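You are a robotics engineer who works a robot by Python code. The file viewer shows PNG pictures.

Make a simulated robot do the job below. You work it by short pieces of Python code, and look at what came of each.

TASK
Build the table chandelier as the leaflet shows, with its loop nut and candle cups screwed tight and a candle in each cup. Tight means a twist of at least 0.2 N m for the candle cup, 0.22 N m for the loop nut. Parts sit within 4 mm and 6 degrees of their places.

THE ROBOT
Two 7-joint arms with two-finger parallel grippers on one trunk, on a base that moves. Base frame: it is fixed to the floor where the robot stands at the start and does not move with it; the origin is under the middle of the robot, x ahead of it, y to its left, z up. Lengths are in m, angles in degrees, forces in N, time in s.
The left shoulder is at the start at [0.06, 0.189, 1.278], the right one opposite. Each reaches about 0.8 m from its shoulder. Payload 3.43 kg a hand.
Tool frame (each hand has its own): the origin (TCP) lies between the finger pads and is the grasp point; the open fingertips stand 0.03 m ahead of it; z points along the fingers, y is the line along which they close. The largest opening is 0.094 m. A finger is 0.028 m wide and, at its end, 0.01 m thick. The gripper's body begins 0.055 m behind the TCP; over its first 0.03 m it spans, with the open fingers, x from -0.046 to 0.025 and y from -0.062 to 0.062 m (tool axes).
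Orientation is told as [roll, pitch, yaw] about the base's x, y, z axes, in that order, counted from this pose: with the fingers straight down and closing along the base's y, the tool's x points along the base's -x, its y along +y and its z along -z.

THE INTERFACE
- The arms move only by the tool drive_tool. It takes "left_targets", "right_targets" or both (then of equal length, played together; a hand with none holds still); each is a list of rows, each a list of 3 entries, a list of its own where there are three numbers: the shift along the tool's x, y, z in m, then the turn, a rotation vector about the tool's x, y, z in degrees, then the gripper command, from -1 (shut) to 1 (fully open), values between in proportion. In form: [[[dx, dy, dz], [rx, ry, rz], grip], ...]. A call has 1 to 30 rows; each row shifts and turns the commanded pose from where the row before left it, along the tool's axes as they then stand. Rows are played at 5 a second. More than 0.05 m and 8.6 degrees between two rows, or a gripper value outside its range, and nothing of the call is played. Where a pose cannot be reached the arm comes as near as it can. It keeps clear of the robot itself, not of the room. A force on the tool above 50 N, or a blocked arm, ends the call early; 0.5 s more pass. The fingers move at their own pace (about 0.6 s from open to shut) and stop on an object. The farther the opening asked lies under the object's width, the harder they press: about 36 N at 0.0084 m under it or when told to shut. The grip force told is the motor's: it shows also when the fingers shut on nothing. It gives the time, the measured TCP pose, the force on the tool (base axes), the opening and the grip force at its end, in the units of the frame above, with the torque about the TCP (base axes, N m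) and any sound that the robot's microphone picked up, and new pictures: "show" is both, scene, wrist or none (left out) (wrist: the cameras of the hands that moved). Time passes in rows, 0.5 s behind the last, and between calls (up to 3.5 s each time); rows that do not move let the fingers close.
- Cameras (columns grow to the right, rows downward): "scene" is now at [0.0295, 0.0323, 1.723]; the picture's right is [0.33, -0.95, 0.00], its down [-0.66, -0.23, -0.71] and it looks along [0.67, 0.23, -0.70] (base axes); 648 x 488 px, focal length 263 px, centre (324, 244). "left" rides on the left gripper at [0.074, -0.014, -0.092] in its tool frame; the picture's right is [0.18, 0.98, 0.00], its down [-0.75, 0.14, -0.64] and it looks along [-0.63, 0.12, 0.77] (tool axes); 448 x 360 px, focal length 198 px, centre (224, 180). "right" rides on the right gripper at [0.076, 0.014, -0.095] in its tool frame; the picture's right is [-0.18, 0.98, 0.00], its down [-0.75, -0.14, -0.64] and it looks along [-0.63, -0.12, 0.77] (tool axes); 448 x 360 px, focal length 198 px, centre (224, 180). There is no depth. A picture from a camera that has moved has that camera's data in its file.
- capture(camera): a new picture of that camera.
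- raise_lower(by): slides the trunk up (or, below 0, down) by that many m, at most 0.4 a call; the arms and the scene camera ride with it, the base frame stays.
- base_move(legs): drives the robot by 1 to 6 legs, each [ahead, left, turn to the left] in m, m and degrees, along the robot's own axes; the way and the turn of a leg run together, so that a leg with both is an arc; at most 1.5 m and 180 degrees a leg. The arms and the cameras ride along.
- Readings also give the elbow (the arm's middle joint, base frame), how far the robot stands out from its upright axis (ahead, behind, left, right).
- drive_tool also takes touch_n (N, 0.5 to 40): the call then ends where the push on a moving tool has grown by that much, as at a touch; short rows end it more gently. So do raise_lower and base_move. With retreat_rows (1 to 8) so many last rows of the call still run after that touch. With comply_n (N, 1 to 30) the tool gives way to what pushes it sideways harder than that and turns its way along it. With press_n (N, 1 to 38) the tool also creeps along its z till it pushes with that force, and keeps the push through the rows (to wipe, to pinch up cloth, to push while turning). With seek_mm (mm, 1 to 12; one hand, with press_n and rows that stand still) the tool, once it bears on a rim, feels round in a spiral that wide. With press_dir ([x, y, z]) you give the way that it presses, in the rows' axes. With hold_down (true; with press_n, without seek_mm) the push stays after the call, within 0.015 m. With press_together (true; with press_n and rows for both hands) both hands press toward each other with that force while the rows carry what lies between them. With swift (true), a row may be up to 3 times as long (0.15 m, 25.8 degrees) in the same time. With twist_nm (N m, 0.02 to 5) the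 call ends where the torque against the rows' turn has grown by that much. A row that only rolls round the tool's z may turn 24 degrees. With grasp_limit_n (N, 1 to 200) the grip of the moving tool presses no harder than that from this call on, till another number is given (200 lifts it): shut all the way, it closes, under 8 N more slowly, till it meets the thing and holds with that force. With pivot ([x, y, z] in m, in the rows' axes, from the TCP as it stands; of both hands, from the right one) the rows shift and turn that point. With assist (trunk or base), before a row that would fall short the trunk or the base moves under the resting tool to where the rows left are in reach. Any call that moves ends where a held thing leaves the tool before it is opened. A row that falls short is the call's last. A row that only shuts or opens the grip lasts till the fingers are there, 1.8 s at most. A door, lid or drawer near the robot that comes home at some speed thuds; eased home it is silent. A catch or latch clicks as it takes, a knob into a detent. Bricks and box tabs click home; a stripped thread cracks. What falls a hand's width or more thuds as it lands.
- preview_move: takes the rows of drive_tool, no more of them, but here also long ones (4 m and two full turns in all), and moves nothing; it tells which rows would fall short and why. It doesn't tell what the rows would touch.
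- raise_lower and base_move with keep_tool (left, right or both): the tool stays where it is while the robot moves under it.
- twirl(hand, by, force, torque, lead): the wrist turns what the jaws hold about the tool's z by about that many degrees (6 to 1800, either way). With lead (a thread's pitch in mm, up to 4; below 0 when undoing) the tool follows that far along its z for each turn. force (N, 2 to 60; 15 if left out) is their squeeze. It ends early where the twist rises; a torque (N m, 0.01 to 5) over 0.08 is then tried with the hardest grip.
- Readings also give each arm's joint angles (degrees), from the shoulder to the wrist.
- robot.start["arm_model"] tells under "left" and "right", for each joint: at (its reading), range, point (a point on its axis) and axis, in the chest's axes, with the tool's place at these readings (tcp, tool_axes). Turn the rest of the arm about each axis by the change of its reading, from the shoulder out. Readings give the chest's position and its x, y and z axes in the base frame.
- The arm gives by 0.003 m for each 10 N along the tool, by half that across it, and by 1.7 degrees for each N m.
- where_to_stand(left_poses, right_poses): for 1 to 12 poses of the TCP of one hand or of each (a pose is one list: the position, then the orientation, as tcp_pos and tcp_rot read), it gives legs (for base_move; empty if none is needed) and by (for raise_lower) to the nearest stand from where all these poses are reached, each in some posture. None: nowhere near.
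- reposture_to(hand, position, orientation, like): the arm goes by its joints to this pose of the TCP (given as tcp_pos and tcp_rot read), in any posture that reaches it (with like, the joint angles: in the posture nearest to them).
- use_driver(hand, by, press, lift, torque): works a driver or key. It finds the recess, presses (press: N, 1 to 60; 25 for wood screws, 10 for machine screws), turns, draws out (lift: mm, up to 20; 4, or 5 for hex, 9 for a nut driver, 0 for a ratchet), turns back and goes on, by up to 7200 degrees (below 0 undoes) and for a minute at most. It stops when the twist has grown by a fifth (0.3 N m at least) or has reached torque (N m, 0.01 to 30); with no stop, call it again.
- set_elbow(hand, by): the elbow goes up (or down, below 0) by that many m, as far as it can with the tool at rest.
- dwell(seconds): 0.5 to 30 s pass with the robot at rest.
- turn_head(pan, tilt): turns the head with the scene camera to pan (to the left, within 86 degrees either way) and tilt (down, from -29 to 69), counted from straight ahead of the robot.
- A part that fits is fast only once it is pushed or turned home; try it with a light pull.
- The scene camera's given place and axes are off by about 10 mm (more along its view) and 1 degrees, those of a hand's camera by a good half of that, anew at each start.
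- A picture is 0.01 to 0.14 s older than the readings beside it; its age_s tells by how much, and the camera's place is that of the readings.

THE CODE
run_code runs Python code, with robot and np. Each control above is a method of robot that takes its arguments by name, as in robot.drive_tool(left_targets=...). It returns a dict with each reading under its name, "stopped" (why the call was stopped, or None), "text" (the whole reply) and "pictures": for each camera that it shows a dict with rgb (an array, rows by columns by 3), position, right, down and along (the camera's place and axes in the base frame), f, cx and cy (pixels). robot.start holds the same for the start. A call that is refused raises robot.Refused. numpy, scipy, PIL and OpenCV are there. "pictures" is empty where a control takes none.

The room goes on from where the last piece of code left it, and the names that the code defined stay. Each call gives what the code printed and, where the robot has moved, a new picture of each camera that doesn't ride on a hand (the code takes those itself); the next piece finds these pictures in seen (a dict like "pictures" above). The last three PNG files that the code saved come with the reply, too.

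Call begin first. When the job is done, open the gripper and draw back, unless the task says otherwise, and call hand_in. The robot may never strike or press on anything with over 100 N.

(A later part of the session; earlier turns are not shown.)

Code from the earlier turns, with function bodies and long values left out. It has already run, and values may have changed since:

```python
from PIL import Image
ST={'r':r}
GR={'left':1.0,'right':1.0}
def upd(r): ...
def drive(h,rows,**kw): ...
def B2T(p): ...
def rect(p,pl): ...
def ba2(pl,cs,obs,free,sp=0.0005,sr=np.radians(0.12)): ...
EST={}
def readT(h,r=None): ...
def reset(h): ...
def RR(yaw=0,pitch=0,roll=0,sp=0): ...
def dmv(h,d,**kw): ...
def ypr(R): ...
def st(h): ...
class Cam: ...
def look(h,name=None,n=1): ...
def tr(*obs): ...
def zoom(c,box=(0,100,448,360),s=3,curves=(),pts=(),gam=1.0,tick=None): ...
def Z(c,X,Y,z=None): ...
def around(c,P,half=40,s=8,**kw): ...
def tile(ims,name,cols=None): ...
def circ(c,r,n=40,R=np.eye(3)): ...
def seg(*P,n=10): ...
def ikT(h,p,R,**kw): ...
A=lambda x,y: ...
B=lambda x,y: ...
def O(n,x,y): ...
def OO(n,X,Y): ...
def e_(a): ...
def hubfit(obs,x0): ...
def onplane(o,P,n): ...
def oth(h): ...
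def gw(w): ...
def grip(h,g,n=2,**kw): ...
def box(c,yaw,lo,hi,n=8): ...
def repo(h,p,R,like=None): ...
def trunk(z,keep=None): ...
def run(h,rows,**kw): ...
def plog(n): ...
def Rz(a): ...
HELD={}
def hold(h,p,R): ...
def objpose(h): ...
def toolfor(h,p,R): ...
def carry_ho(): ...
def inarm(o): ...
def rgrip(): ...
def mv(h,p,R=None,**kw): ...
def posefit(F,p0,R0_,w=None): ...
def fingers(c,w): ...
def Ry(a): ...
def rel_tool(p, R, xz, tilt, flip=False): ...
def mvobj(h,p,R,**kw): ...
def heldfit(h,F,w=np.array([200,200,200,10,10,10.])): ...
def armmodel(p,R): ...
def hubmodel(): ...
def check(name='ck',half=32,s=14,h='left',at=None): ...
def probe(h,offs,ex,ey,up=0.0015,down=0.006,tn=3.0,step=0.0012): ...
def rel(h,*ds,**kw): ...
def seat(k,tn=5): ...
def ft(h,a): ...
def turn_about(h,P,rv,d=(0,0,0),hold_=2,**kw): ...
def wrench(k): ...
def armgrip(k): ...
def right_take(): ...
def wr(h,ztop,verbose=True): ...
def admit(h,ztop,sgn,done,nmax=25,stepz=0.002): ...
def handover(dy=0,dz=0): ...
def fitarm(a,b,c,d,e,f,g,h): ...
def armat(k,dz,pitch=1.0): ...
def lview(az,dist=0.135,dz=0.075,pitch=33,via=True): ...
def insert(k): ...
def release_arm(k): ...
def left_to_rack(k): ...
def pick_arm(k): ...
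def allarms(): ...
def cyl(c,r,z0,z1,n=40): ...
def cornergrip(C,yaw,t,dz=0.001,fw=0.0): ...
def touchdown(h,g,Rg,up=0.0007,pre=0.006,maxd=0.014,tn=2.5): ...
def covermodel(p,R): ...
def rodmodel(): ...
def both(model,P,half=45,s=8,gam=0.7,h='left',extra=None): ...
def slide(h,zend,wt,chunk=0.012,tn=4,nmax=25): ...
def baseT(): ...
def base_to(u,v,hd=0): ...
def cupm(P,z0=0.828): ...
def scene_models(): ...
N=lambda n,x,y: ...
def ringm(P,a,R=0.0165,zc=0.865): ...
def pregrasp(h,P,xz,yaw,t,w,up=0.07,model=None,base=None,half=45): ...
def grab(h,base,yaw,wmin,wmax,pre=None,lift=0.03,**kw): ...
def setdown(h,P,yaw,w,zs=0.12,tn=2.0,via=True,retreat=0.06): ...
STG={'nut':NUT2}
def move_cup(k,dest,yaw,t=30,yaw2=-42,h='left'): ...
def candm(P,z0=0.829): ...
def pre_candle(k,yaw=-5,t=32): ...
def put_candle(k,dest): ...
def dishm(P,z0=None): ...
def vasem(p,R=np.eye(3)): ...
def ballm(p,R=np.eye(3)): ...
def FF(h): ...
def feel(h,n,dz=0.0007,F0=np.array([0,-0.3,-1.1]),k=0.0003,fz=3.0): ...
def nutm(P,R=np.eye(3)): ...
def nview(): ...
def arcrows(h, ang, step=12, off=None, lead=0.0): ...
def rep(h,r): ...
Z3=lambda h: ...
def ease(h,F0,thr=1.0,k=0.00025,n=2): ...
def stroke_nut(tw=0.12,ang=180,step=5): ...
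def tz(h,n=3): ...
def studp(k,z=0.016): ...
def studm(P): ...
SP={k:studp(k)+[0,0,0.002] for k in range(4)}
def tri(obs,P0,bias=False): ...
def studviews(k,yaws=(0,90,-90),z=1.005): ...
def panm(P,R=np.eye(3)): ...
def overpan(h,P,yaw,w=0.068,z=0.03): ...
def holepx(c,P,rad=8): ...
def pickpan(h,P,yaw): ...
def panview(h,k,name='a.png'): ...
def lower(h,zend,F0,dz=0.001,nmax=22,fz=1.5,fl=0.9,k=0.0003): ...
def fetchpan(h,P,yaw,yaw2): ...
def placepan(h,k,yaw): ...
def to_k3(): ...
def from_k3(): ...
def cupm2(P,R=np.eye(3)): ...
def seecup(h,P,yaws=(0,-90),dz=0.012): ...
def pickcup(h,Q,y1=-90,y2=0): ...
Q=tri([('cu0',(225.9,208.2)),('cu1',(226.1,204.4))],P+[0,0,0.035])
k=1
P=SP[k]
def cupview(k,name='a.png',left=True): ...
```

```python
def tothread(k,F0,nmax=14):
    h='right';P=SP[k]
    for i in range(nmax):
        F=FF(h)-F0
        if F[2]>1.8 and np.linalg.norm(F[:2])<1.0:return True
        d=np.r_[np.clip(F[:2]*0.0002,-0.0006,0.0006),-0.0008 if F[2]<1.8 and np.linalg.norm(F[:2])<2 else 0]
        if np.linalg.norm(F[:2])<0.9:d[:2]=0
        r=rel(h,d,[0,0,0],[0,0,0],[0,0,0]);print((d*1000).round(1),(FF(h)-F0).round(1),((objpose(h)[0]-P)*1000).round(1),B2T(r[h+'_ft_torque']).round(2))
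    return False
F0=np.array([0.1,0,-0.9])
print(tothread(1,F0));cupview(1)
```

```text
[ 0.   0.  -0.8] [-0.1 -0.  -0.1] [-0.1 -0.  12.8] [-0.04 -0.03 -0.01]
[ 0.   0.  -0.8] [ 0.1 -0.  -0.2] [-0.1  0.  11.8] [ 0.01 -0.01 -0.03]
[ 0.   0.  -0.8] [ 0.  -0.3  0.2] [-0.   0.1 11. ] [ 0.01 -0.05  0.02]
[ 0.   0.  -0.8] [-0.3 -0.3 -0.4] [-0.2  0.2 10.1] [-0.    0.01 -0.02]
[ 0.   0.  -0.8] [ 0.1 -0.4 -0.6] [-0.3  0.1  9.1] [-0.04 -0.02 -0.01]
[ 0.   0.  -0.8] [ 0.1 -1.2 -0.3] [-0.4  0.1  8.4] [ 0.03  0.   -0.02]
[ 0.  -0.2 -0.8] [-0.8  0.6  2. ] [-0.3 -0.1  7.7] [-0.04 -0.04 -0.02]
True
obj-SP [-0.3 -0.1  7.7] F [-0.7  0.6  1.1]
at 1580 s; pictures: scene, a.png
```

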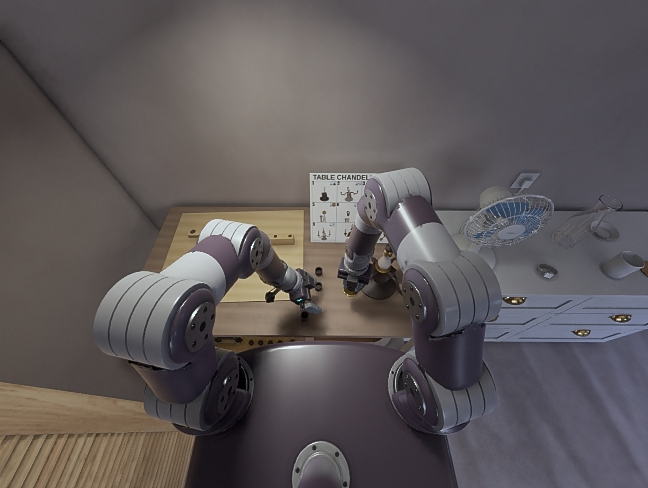

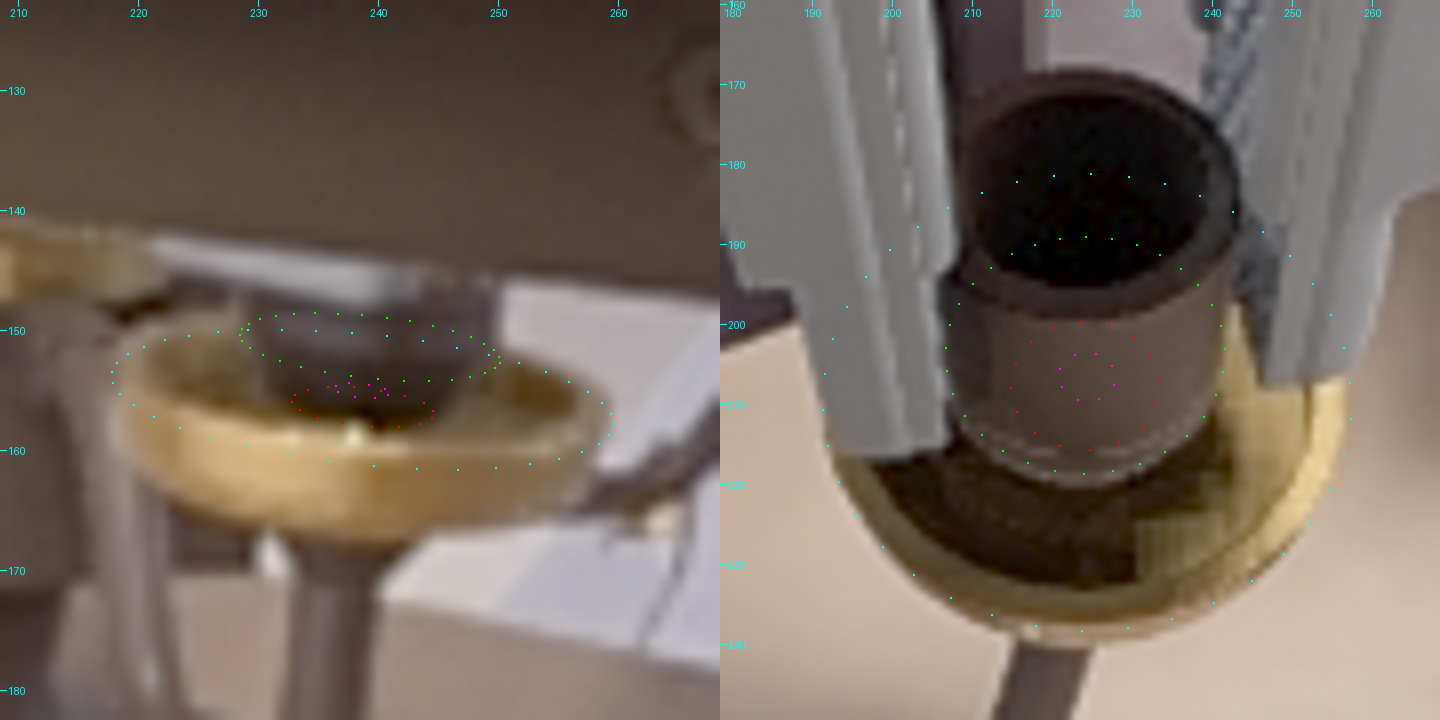

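```python
def firstturn(k,F0,tot=300):
    h='right';P=SP[k]
    for a in [tot/3]*3:
        r=run(h,arcrows(h,a,10,off=(0,0))+Z3(h),press_n=2.5,twist_nm=0.12);rep(h,r);print('   ',((objpose(h)[0]-P)*1000).round(1))
        if r['stopped']:return False
        ease(h,F0,thr=1.2,n=1)
    for i in range(3):
        r=rel(h,[0,0,0.0007],[0,0,0],[0,0,0],[0,0,0]);F=FF(h)-F0;print('pull',F.round(1),((objpose(h)[0]-P)*1000).round(1))
        if F[2]<-1.5:
            rel(h,[0,0,-0.0006],[0,0,0]);return True
    return False
print(firstturn(1,F0));cupview(1)
```

```text
yaw [65.1 -0.1 -0.2] p [ 469.7 -287.4 1003.8] F [ 1.4 -0.4  1.3] T [-0.08 -0.16  0.01] w 0.0286 j7 -48.2 
    [0.8 0.7 7.8]
  ease [ 0.3 -0.1  0. ] [ 1.3 -0.5  2.5]
yaw [-34.8  -0.   -0.1] p [ 469.4 -288.  1003. ] F [ 1.5 -0.8  1.6] T [ 0.09 -0.06  0.01] w 0.0286 j7 50.8 
    [0.6 0.3 7. ]
  ease [ 0.4 -0.2  0. ] [ 0.3 -0.6  1.6]
yaw [-135.2    0.1    0.2] p [ 469.8 -287.7 1003.2] F [-0.2 -0.4  1.8] T [-0.04 -0.05  0.03] w 0.0286 j7 151.8 
    [1.1 0.3 7.2]
pull [-0.2 -0.2  0.8] [1.2 0.4 7.7]
pull [ 0.3 -0.7 -1.1] [1.2 0.4 8. ]
pull [ 0.2 -0.5 -2.5] [1.2 0.5 8.3]
True
obj-SP [1.4 0.5 7.5] F [ 0.5  0.1 -3.2]
at 1593 s; pictures: scene, a.png
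```

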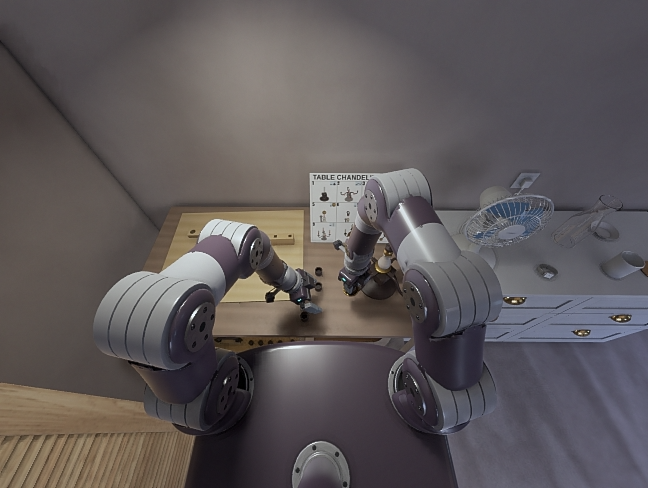

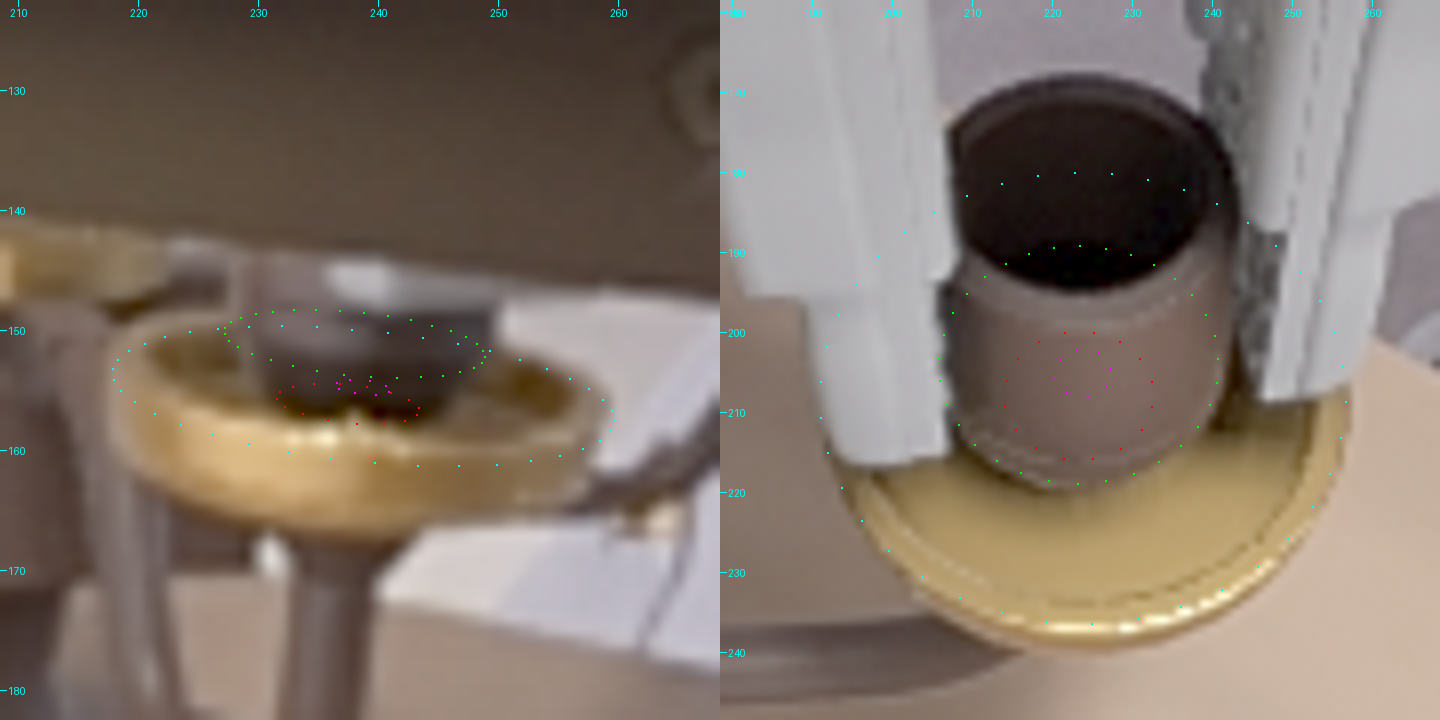

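```python
grip('right',gw(0.034),2);grip('right',gw(0.038),1)
run('right',[[[0,0,0],[0,0,-20.],GR['right']]]*12+Z3('right'));st('right')
r=upd(robot.twirl(hand='right',by=1440,force=12,torque=0.3,lead=1.0));reset('right');reset('left');print(r['text']);st('right')
GR['right']=gw(r['right_grip_width'])
cupview(1)
```

```text
right p [ 0.4695 -0.2876  1.0039] ypr [105.3   0.1   0. ] F [-0.  -0.2  0.4] T [-0.02 -0.03  0.03] w 0.0377 ff 0.0 q [-15.3, 34.3, 40.7, 93.3, 0.5, 11.5, -90.4] 
clock: 1660.2
left_tcp_pos: [0.4514, 0.1366, 0.9742]
left_tcp_rot: [0.3, -28.1, -44.0]
left_contact_force: [-0.4, -0.3, -0.3]
left_mean force: [0.11, -0.08, -0.07]
left_ft_torque: [-0.04, -0.03, 0.0]
left_grip_width: 0.094
left_finger_force: 0.0
left_joint angles: [-11.9, 17.2, 86.6, 62.1, 84.7, 25.8, -149.6]
left_elbow: [0.289, 0.1602, 1.4073]
right_tcp_pos: [0.5513, 0.0447, 1.0017]
right_tcp_rot: [0.0, 0.2, -99.9]
right_contact_force: [0.0, 0.5, 0.0]
right_mean force: [-0.18, -0.28, -0.22]
right_ft_torque: [0.02, -0.01, -0.01]
right_grip_width: 0.0449
right_finger_force: 0.1
right_joint angles: [-15.4, 36.3, 37.8, 95.1, 1.2, 10.6, 150.1]
right_elbow: [0.4959, -0.0231, 1.4654]
trunk travel left (down, up): [-0.901, 0.089]
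robot x, y, heading: [0.1751, -0.1052, 35.9]
stands out: [0.483, 0.261, 0.267, 0.269]
chest position: [0.1787, -0.1045, 1.3278]
chest axes: [[0.8089, 0.588, -0.0016], [-0.588, 0.8089, -0.0001], [0.0013, 0.001, 1.0]]
head pan, tilt: [0.1, 55.1]
fingers rolled: 1140.0
strokes: 7
right p [ 0.4723 -0.2879  1.0017] ypr [-135.9   -0.2    0. ] F [0.3 0.4 0. ] T [ 0.01 -0.02 -0.01] w 0.0449 ff 0.1 q [-15.4, 36.3, 37.8, 95.1, 1.2, 10.6, 150.1] 
obj-SP [3.6 0.4 5.7] F [-0.3 -0.1 -0.2]
at 1660 s; pictures: scene, a.png
```

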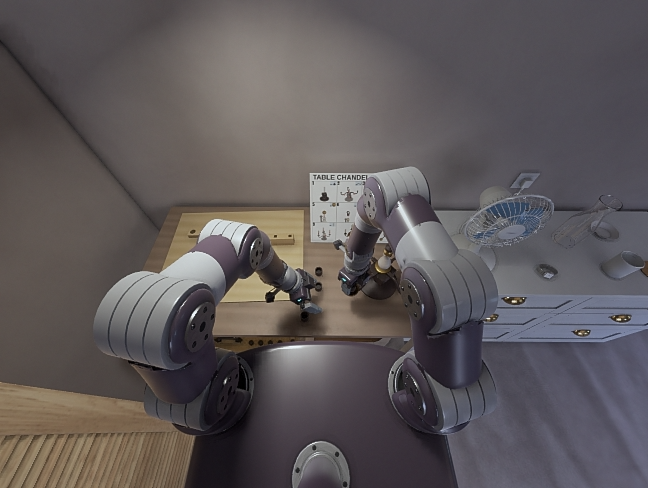

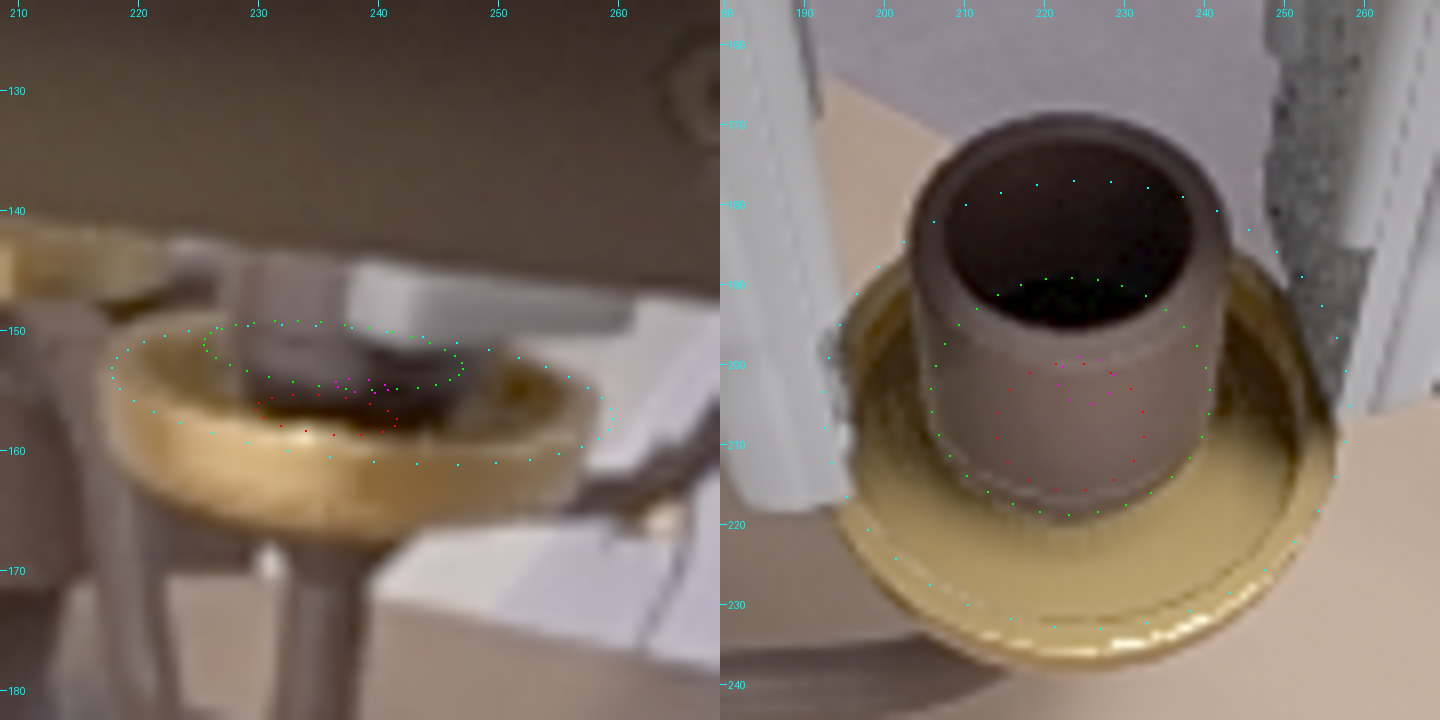

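```python
def tw(by=1440,force=12,torque=0.3):
    r=upd(robot.twirl(hand='right',by=by,force=force,torque=torque,lead=1.0));reset('right');reset('left')
    print(r['text'].split('head pan, tilt')[1]);st('right');GR['right']=gw(r['right_grip_width']);return r
r=tw();cupview(1)
```

```text
: [0.1, 55.1]
fingers rolled: 227.0
strokes: 4
stopped: the twist at the wrist rose to the torque asked for
right p [ 0.474  -0.2855  1.0028] ypr [-10.5  -0.1  -0.2] F [ 0.1 -0.6 -0.5] T [ 0.01  0.01 -0.01] w 0.0447 ff 0.1 q [-15.7, 35.7, 39.4, 92.8, -0.6, 12.2, 26.8] the twist at the wrist rose to the torque asked for
obj-SP [5.  2.7 6.8] F [-0.3 -0.1 -0. ]
at 1696 s; pictures: scene, a.png
```

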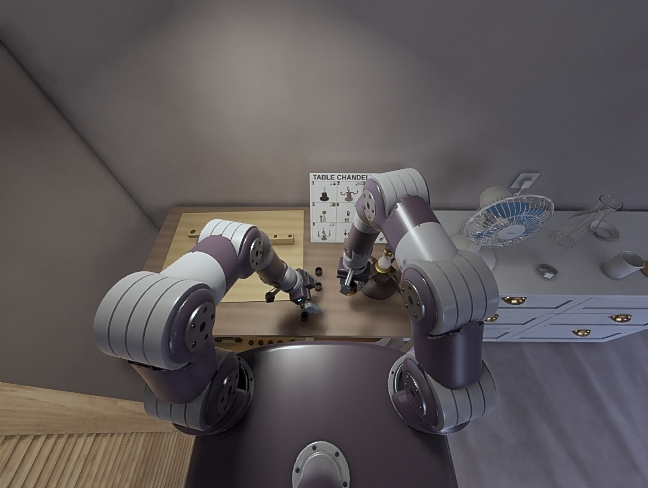

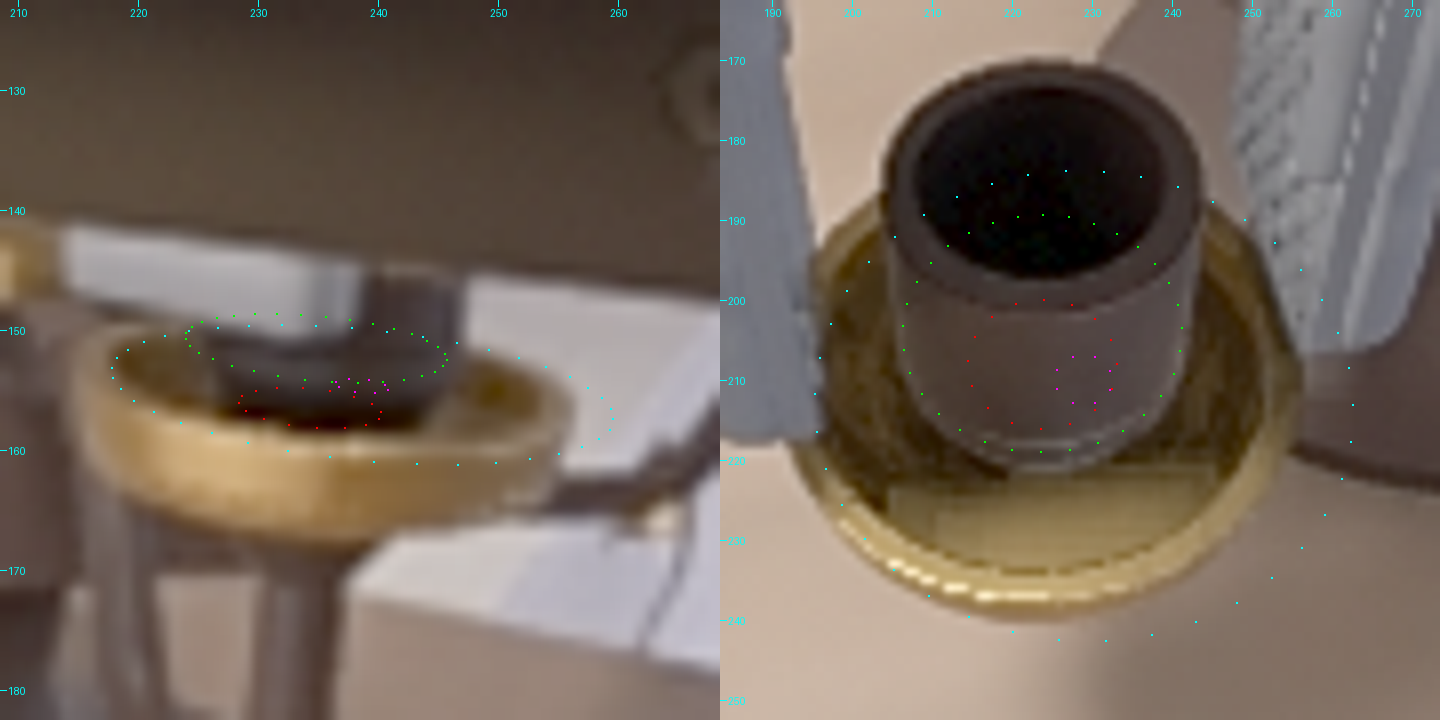

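```python
def allpans():return [panm(SP[k])[0] for k in range(4)]+[np.vstack(rodmodel())]
a=look('left','bl',3);b=look('right','br',3)
tile([zoom(a,(60,120,330,300),4,gam=0.7,curves=allpans()),zoom(b,(150,100,448,360),720/260,gam=0.7,curves=allpans())],'a.png')
```

```text
at 1696 s; pictures: none, as the robot has not moved
```

View a.png

```text
The path a.png is not an absolute path, it should start with `/`. Maybe you meant /a.png?
```

```python
zoom(a,(60,120,330,300),4,gam=0.7,curves=allpans()).save('a.png');zoom(b,(150,100,448,360),3.5,gam=0.7,curves=allpans()).save('b.png')
```

```text
at 1696 s; pictures: a.png, b.png
```

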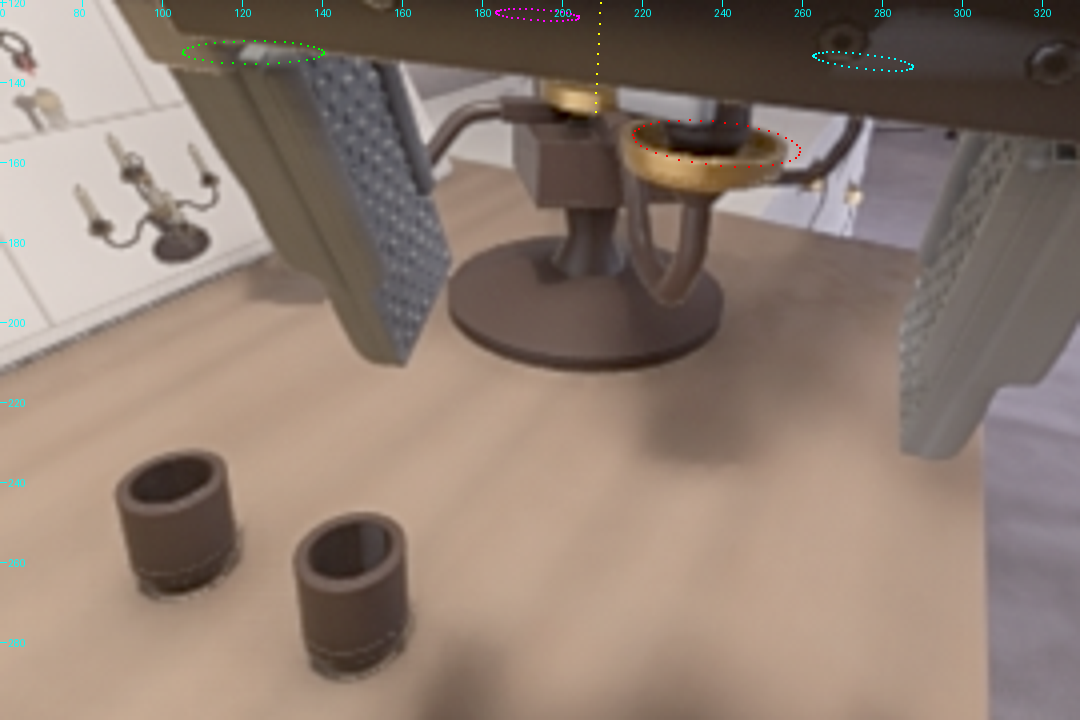

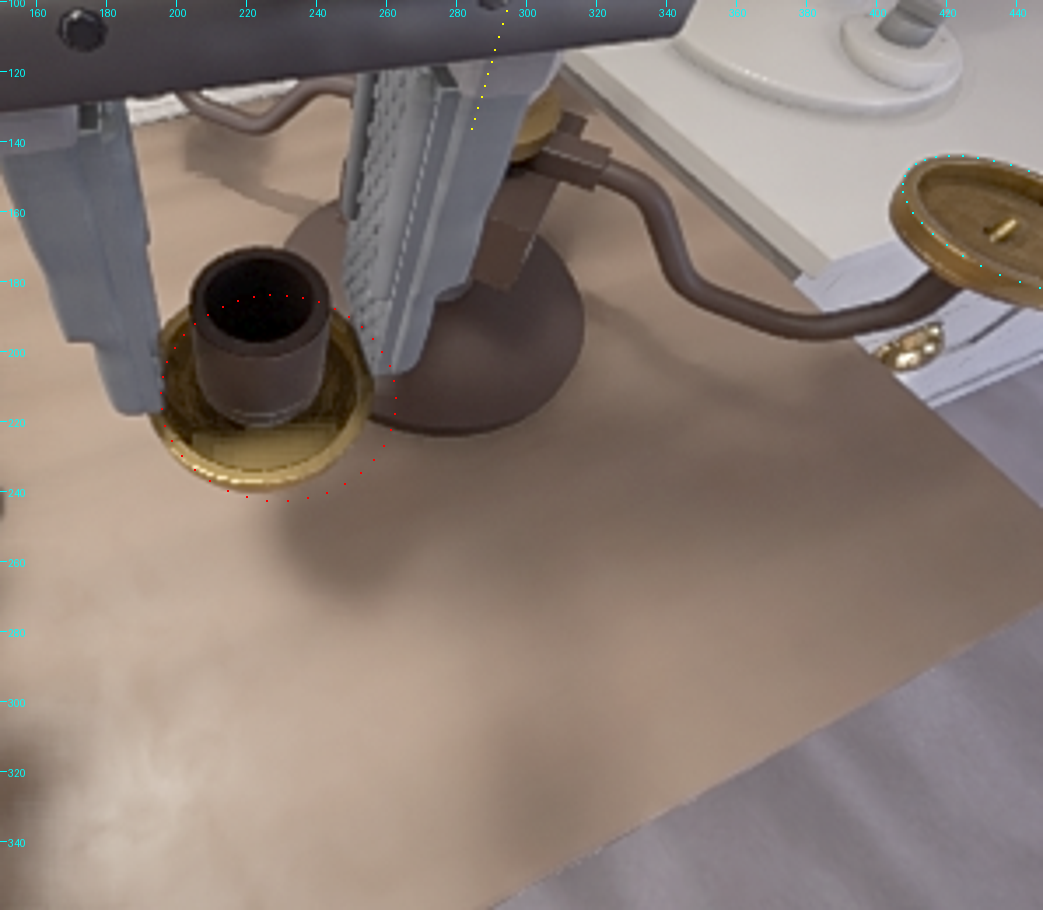

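```python
h='right'
p=EST[h]['p'].copy();r=rel(h,[0,0,-0.003],[0,0,0]);grip(h,gw(0.033),2)
r=grip(h,-1,4,grasp_limit_n=200);rep(h,r)
ease(h,np.zeros(3),thr=1.0,n=2)
for i in range(8):
    r=run(h,[[[0,0,0],[0,0,0.6],-1.]]+[[[0,0,0],[0,0,0],-1.]]*2);T=tz(h,2);print(ypr(EST[h]['R']),T,FF(h),(EST[h]['p']*1000).round(1))
    if T.mean()>0.3:break
```

```text
yaw [-10.5   0.2  -0.1] p [ 474.  -285.4  998.6] F [ 0.2 -0.3 -0.1] T [ 0.02 -0.05  0.02] w 0.0285 j7 27.1 
[-11.    0.1   0. ] [0.13 0.12] [ 0.2 -0.2  0.1] [ 474.2 -285.1  998.5]
[-11.7   0.2   0.1] [0.19 0.12] [ 1.   0.1 -0.6] [ 474.5 -285.   998.6]
[-12.    0.2   0. ] [0.19 0.16] [ 2.8 -0.8  0.2] [ 474.6 -285.   998.6]
[-12.8   0.3   0. ] [0.18 0.14] [ 3.7 -0.5  0.2] [ 474.5 -285.1  998.7]
[-13.3   0.1   0. ] [0.18 0.14] [ 1.  -0.1 -0. ] [ 474.3 -284.8  998.6]
[-14.2   0.2   0.1] [0.21 0.16] [ 2.4 -1.1 -0. ] [ 474.2 -285.1  998.5]
[-14.7   0.1   0. ] [0.24 0.12] [ 0.7 -0.1 -0. ] [ 474.5 -285.   998.7]
[-15.2   0.2   0. ] [0.23 0.16] [ 2.3 -0.7 -0.5] [ 474.6 -284.9  998.7]
at 1707 s; pictures: scene
```

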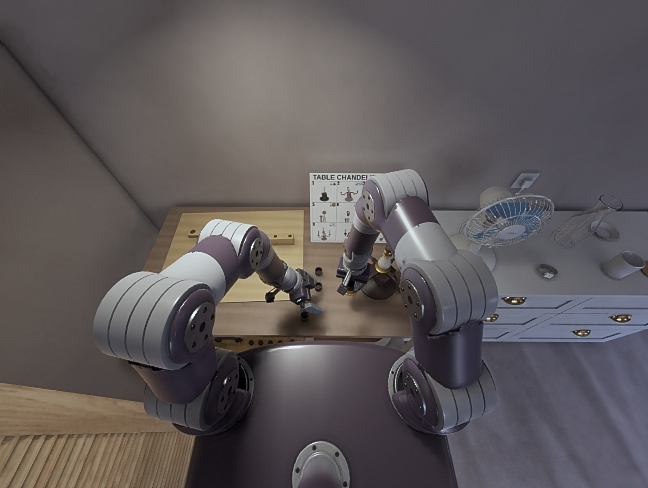

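```python
def snug(h,nmax=40,step=0.8,tgt=0.33):
    for i in range(nmax):
        r=run(h,[[[0,0,0],[0,0,step],-1.]]+[[[0,0,0],[0,0,0],-1.]]);T=B2T(r[h+'_ft_torque'])[2]
        print('%.1f:%.2f'%(ypr(EST[h]['R'])[0],T),end=' ')
        if T>tgt:
            T=tz(h,4);print('\nhold',T,FF(h),(EST[h]['p']*1000).round(1))
            if T[1:].mean()>0.27:return True
    print(FF(h),(EST[h]['p']*1000).round(1));return False
print(snug('right'))
```

```text
-15.8:0.25 -16.6:0.23 -17.2:0.32 -18.1:0.25 -18.8:0.35 
hold [0.35 0.22 0.16 0.14] [ 2.  -0.5  0.1] [ 474.5 -285.   998.6]
-19.8:0.32 -20.4:0.26 -21.4:0.32 -22.1:0.28 -22.7:0.33 -23.6:0.37 
hold [0.37 0.24 0.21 0.13] [0.1 2.3 0.1] [ 474.4 -285.2  998.6]
-24.5:0.29 -25.2:0.31 -25.8:0.36 
hold [0.36 0.27 0.21 0.2 ] [ 1.9  1.9 -0.3] [ 474.6 -285.   998.9]
-26.8:0.26 -27.5:0.37 
hold [0.37 0.23 0.17 0.18] [ 3.2 -0.6  0.2] [ 474.3 -285.3  998.8]
-28.5:0.25 -29.2:0.33 -29.8:0.35 
hold [0.35 0.23 0.17 0.18] [ 2.4 -0.9 -0. ] [ 474.2 -285.2  998.9]
-30.8:0.27 -31.5:0.33 -32.5:0.29 -33.1:0.30 -34.2:0.35 
hold [0.35 0.24 0.2  0.12] [ 2.8 -0.6 -0.4] [ 474.1 -285.5  998.6]
-34.9:0.27 -35.6:0.35 
hold [0.35 0.24 0.21 0.15] [ 2.4 -1.1 -0.5] [ 473.7 -285.7  998.5]
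-36.4:0.31 -37.5:0.34 
hold [0.34 0.26 0.17 0.13] [1.1 0.  0.3] [ 473.8 -285.5  998.4]
-38.1:0.34 
hold [0.34 0.22 0.18 0.15] [ 2.8 -0.5  0.4] [ 473.6 -285.1  998.5]
-38.9:0.33 -39.5:0.34 
hold [0.34 0.24 0.16 0.15] [ 1.3  0.5 -0.2] [ 473.9 -285.3  998.6]
-40.4:0.21 -41.2:0.42 
hold [0.42 0.25 0.2  0.14] [ 2.4 -0.9  0.1] [ 473.8 -285.3  998.7]
-41.9:0.32 -42.9:0.35 
hold [0.35 0.24 0.18 0.14] [ 2.5 -0.3 -0.1] [ 473.8 -285.3  998.6]
-43.8:0.26 -44.3:0.38 
hold [0.38 0.24 0.23 0.15] [ 2.6 -0.5 -0.3] [ 473.7 -285.2  998.6]
-45.2:0.32 -45.8:0.38 
hold [0.38 0.23 0.23 0.16] [ 3.4 -0.6 -0.4] [ 474.  -285.5  998.3]
-46.8:0.30 [ 2.6 -0.4  0. ] [ 474.  -285.5  998.4]
False
at 1740 s; pictures: scene
```

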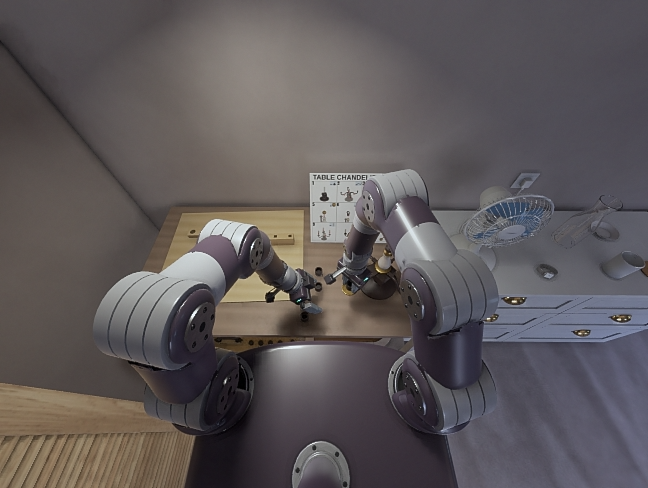

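```python
_drive0=drive
def drive(h,rows,**kw):
    r=_drive0(h,rows,**kw)
    for key in r:
        if 'sound' in key or 'heard' in key or 'micro' in key:print('SOUND',key,r[key])
    return r
h='right'
def facets(n=8):
    c=look('right','fc',n);p,R=objpose('right');a=c.img[160:230,195:252].astype(float).mean(2);return a
A0=facets()
for s in (1.2,1.6,2.0):
    r=run(h,[[[0,0,0],[0,0,s],-1.]]);T=tz(h,4);print(s,ypr(EST[h]['R']),T,FF(h))
    if T[0]>0.6:break
A1=facets()
from scipy.ndimage import gaussian_filter as gf
def hp(a):return np.clip(128+25*(gf(a,0.5)-gf(a,3)),0,255).astype(np.uint8)
Image.fromarray(np.hstack([hp(A0),hp(A1)])).resize((114*12,70*12),Image.BICUBIC).save('a.png')
```

```text
1.2 [-48.3   0.3   0.1] [0.45 0.26 0.22 0.25] [ 2.9 -0.8 -0.4]
1.6 [-50.    0.2   0.1] [0.45 0.32 0.22 0.14] [ 1.3  0.5 -0.1]
2.0 [-51.9   0.2   0. ] [0.45 0.28 0.24 0.17] [ 1.7 -0.   0.3]
at 1744 s; pictures: scene, a.png
```

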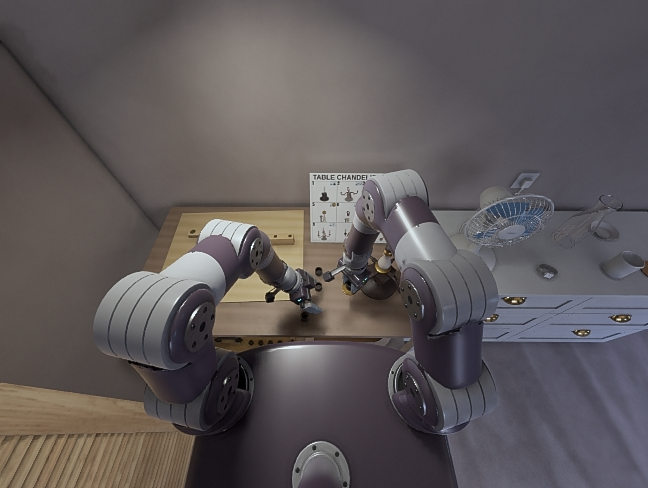

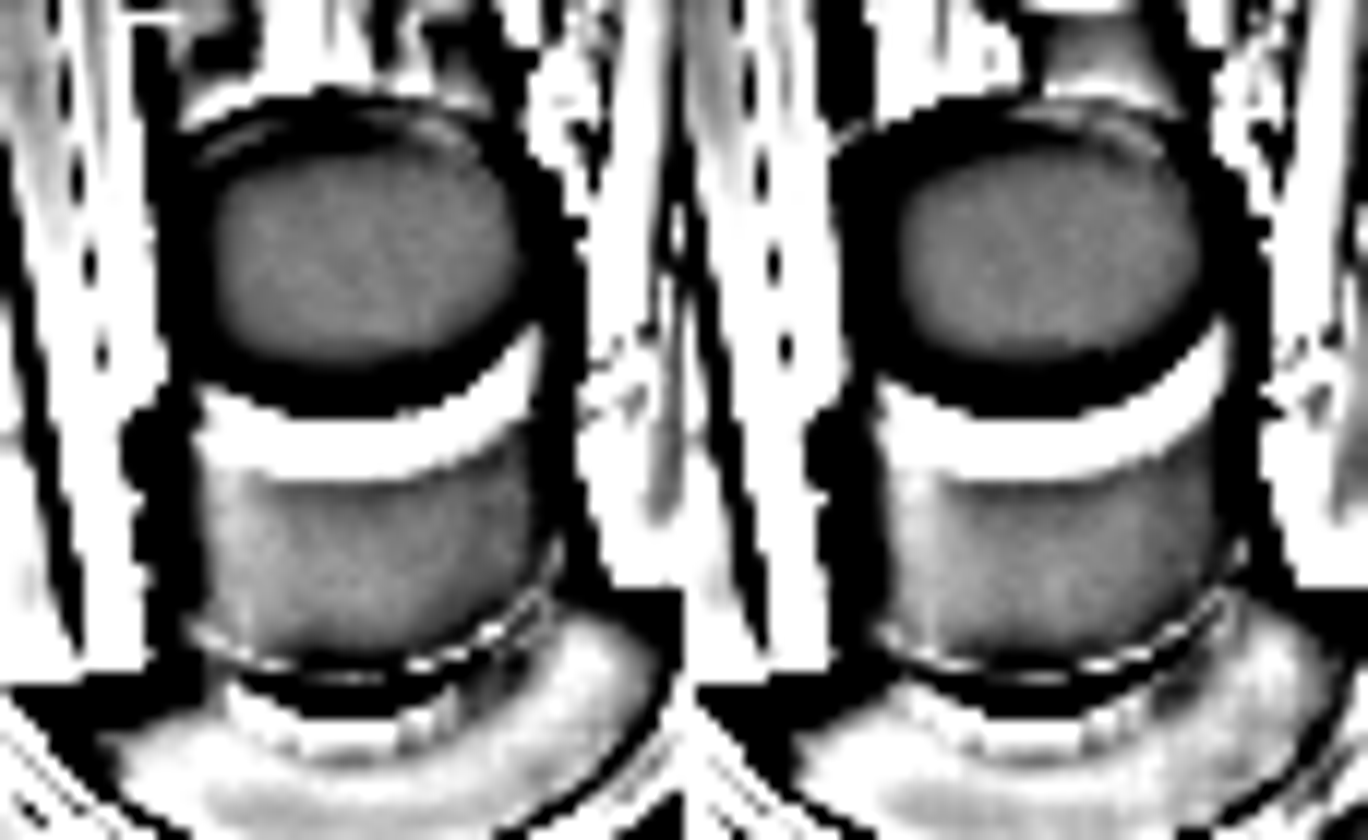

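```python
for lim in (24,200):
    grip(h,gw(0.033),2);r=grip(h,-1,6,grasp_limit_n=lim);print('lim',lim,r['right_finger_force'],r['right_grip_width'])
    for s in (2.0,2.0,2.0):
        r=run(h,[[[0,0,0],[0,0,s],-1.]]);T=tz(h,2);print(s,ypr(EST[h]['R']),T,FF(h),r['right_grip_width'])
```

```text
lim 24 21.3 0.0286
2.0 [-53.6  -0.    0. ] [0.38 0.27] [ 0.4  2.8 -0.2] 0.0287
2.0 [-55.8   0.1   0.1] [0.34 0.29] [ 2.5 -0.4  1.3] 0.0288
2.0 [-57.8   0.1   0.1] [0.37 0.28] [1. 2. 0.] 0.0292
lim 200 36.0 0.0289
2.0 [-59.7  -0.    0. ] [0.44 0.31] [ 1.7  0.8 -0.4] 0.0289
2.0 [-61.7  -0.    0. ] [0.44 0.32] [0.5 2.5 1.8] 0.0287
2.0 [-63.7  -0.    0.1] [0.45 0.34] [1.5 1.2 2.3] 0.0288
at 1753 s; pictures: scene
```

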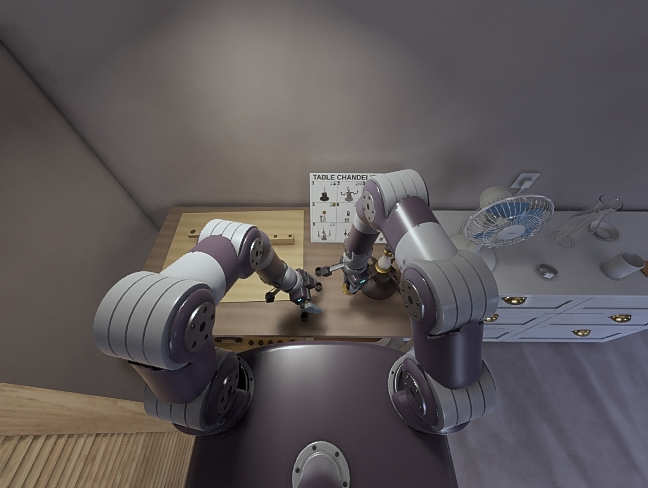

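```python
r=run(h,[[[0,0,0],[0,0,-0.6],-1.]]+Z3(h));rep(h,r)
for i in range(5):
    r=rel(h,0.001*e_(217),[0,0,0],[0,0,0],[0,0,0]);rep(h,r)
    if np.linalg.norm(FF(h)[:2])>5:break
ims=cupview(1)
```

```text
yaw [-63.6   0.1   0.1] p [ 474.2 -285.1  999.2] F [1.4 1.8 2. ] T [-0.02 -0.05  0.15] w 0.0289 j7 79.6 
yaw [-63.6   0.1   0.1] p [ 473.4 -285.7  999.2] F [0.5 1.2 1.5] T [-0.04 -0.04  0.12] w 0.0289 j7 79.7 
yaw [-63.6  -0.    0.1] p [ 472.8 -286.3  999.1] F [1.8 1.3 0.2] T [ 0.08 -0.07  0.16] w 0.0289 j7 78.9 
yaw [-63.6  -0.1   0.1] p [ 472.  -286.9  999.1] F [2.  1.8 0.2] T [ 0.05 -0.04  0.18] w 0.0289 j7 78.7 
yaw [-63.3  -0.2   0.2] p [ 471.1 -287.4  998.9] F [ 3.5  0.7 -0.2] T [ 0.06 -0.07  0.24] w 0.0289 j7 78.6 
yaw [-63.3  -0.1   0.2] p [ 470.4 -288.   999. ] F [2.5 1.8 0.7] T [ 0.06 -0.06  0.2 ] w 0.0289 j7 78.7 
obj-SP [1.7 0.4 3. ] F [2.5 1.8 0.7]
at 1759 s; pictures: scene, a.png
```

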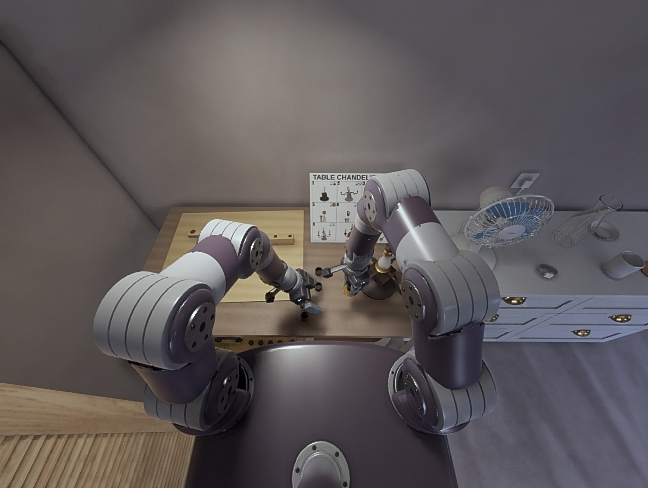

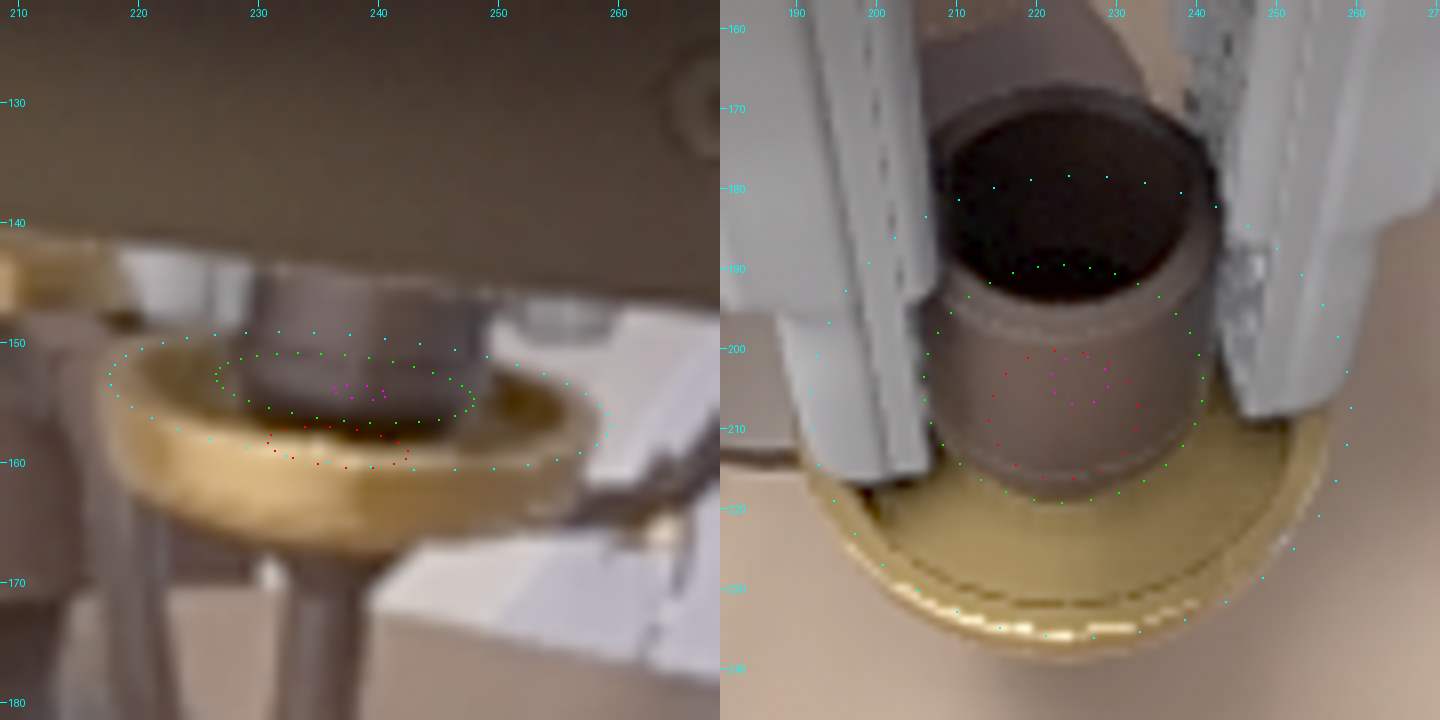

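```python
r=rel(h,0.0009*e_(217),[0,0,0],[0,0,0],[0,0,0]);rep(h,r)
r=run(h,[[[0,0,0],[0,0,-0.4],-1.]]+Z3(h));rep(h,r)
grip(h,gw(0.034),2);grip(h,gw(0.042),1)
i1=cupview(1,None)
r=rel(h,*[[0,0,0.01]]*4,[0,0,0],touch_n=4)
mv('right',[0.40,-0.42,1.16],RR(0,0))
mv('left',[0.46,-0.15,1.08],RR(-70,20));mv('left',[0.50,-0.22,1.10],RR(-70,15),hold=1)
a=look('left','bl',3);b=look('right','br',3)
zoom(a,(60,130,400,360),4,gam=0.7,curves=allpans()).save('a.png');zoom(b,(40,120,400,360),4,gam=0.7,curves=allpans()).save('b.png');tile(i1,'c.png')
```

```text
yaw [-63.5  -0.1   0.1] p [ 469.7 -288.5  999.1] F [2.8 1.7 0.1] T [ 0.1  -0.03  0.23] w 0.0289 j7 78.3 
yaw [-63.3   0.1  -0. ] p [ 469.7 -288.5  999.2] F [ 1.1  0.3 -0.2] T [ 0.   -0.05  0.05] w 0.0289 j7 79.3 
obj-SP [ 0.7 -0.2  3. ] F [-0.1  0.2 -0.3]
at 1769 s; pictures: scene, a.png, b.png, c.png
```

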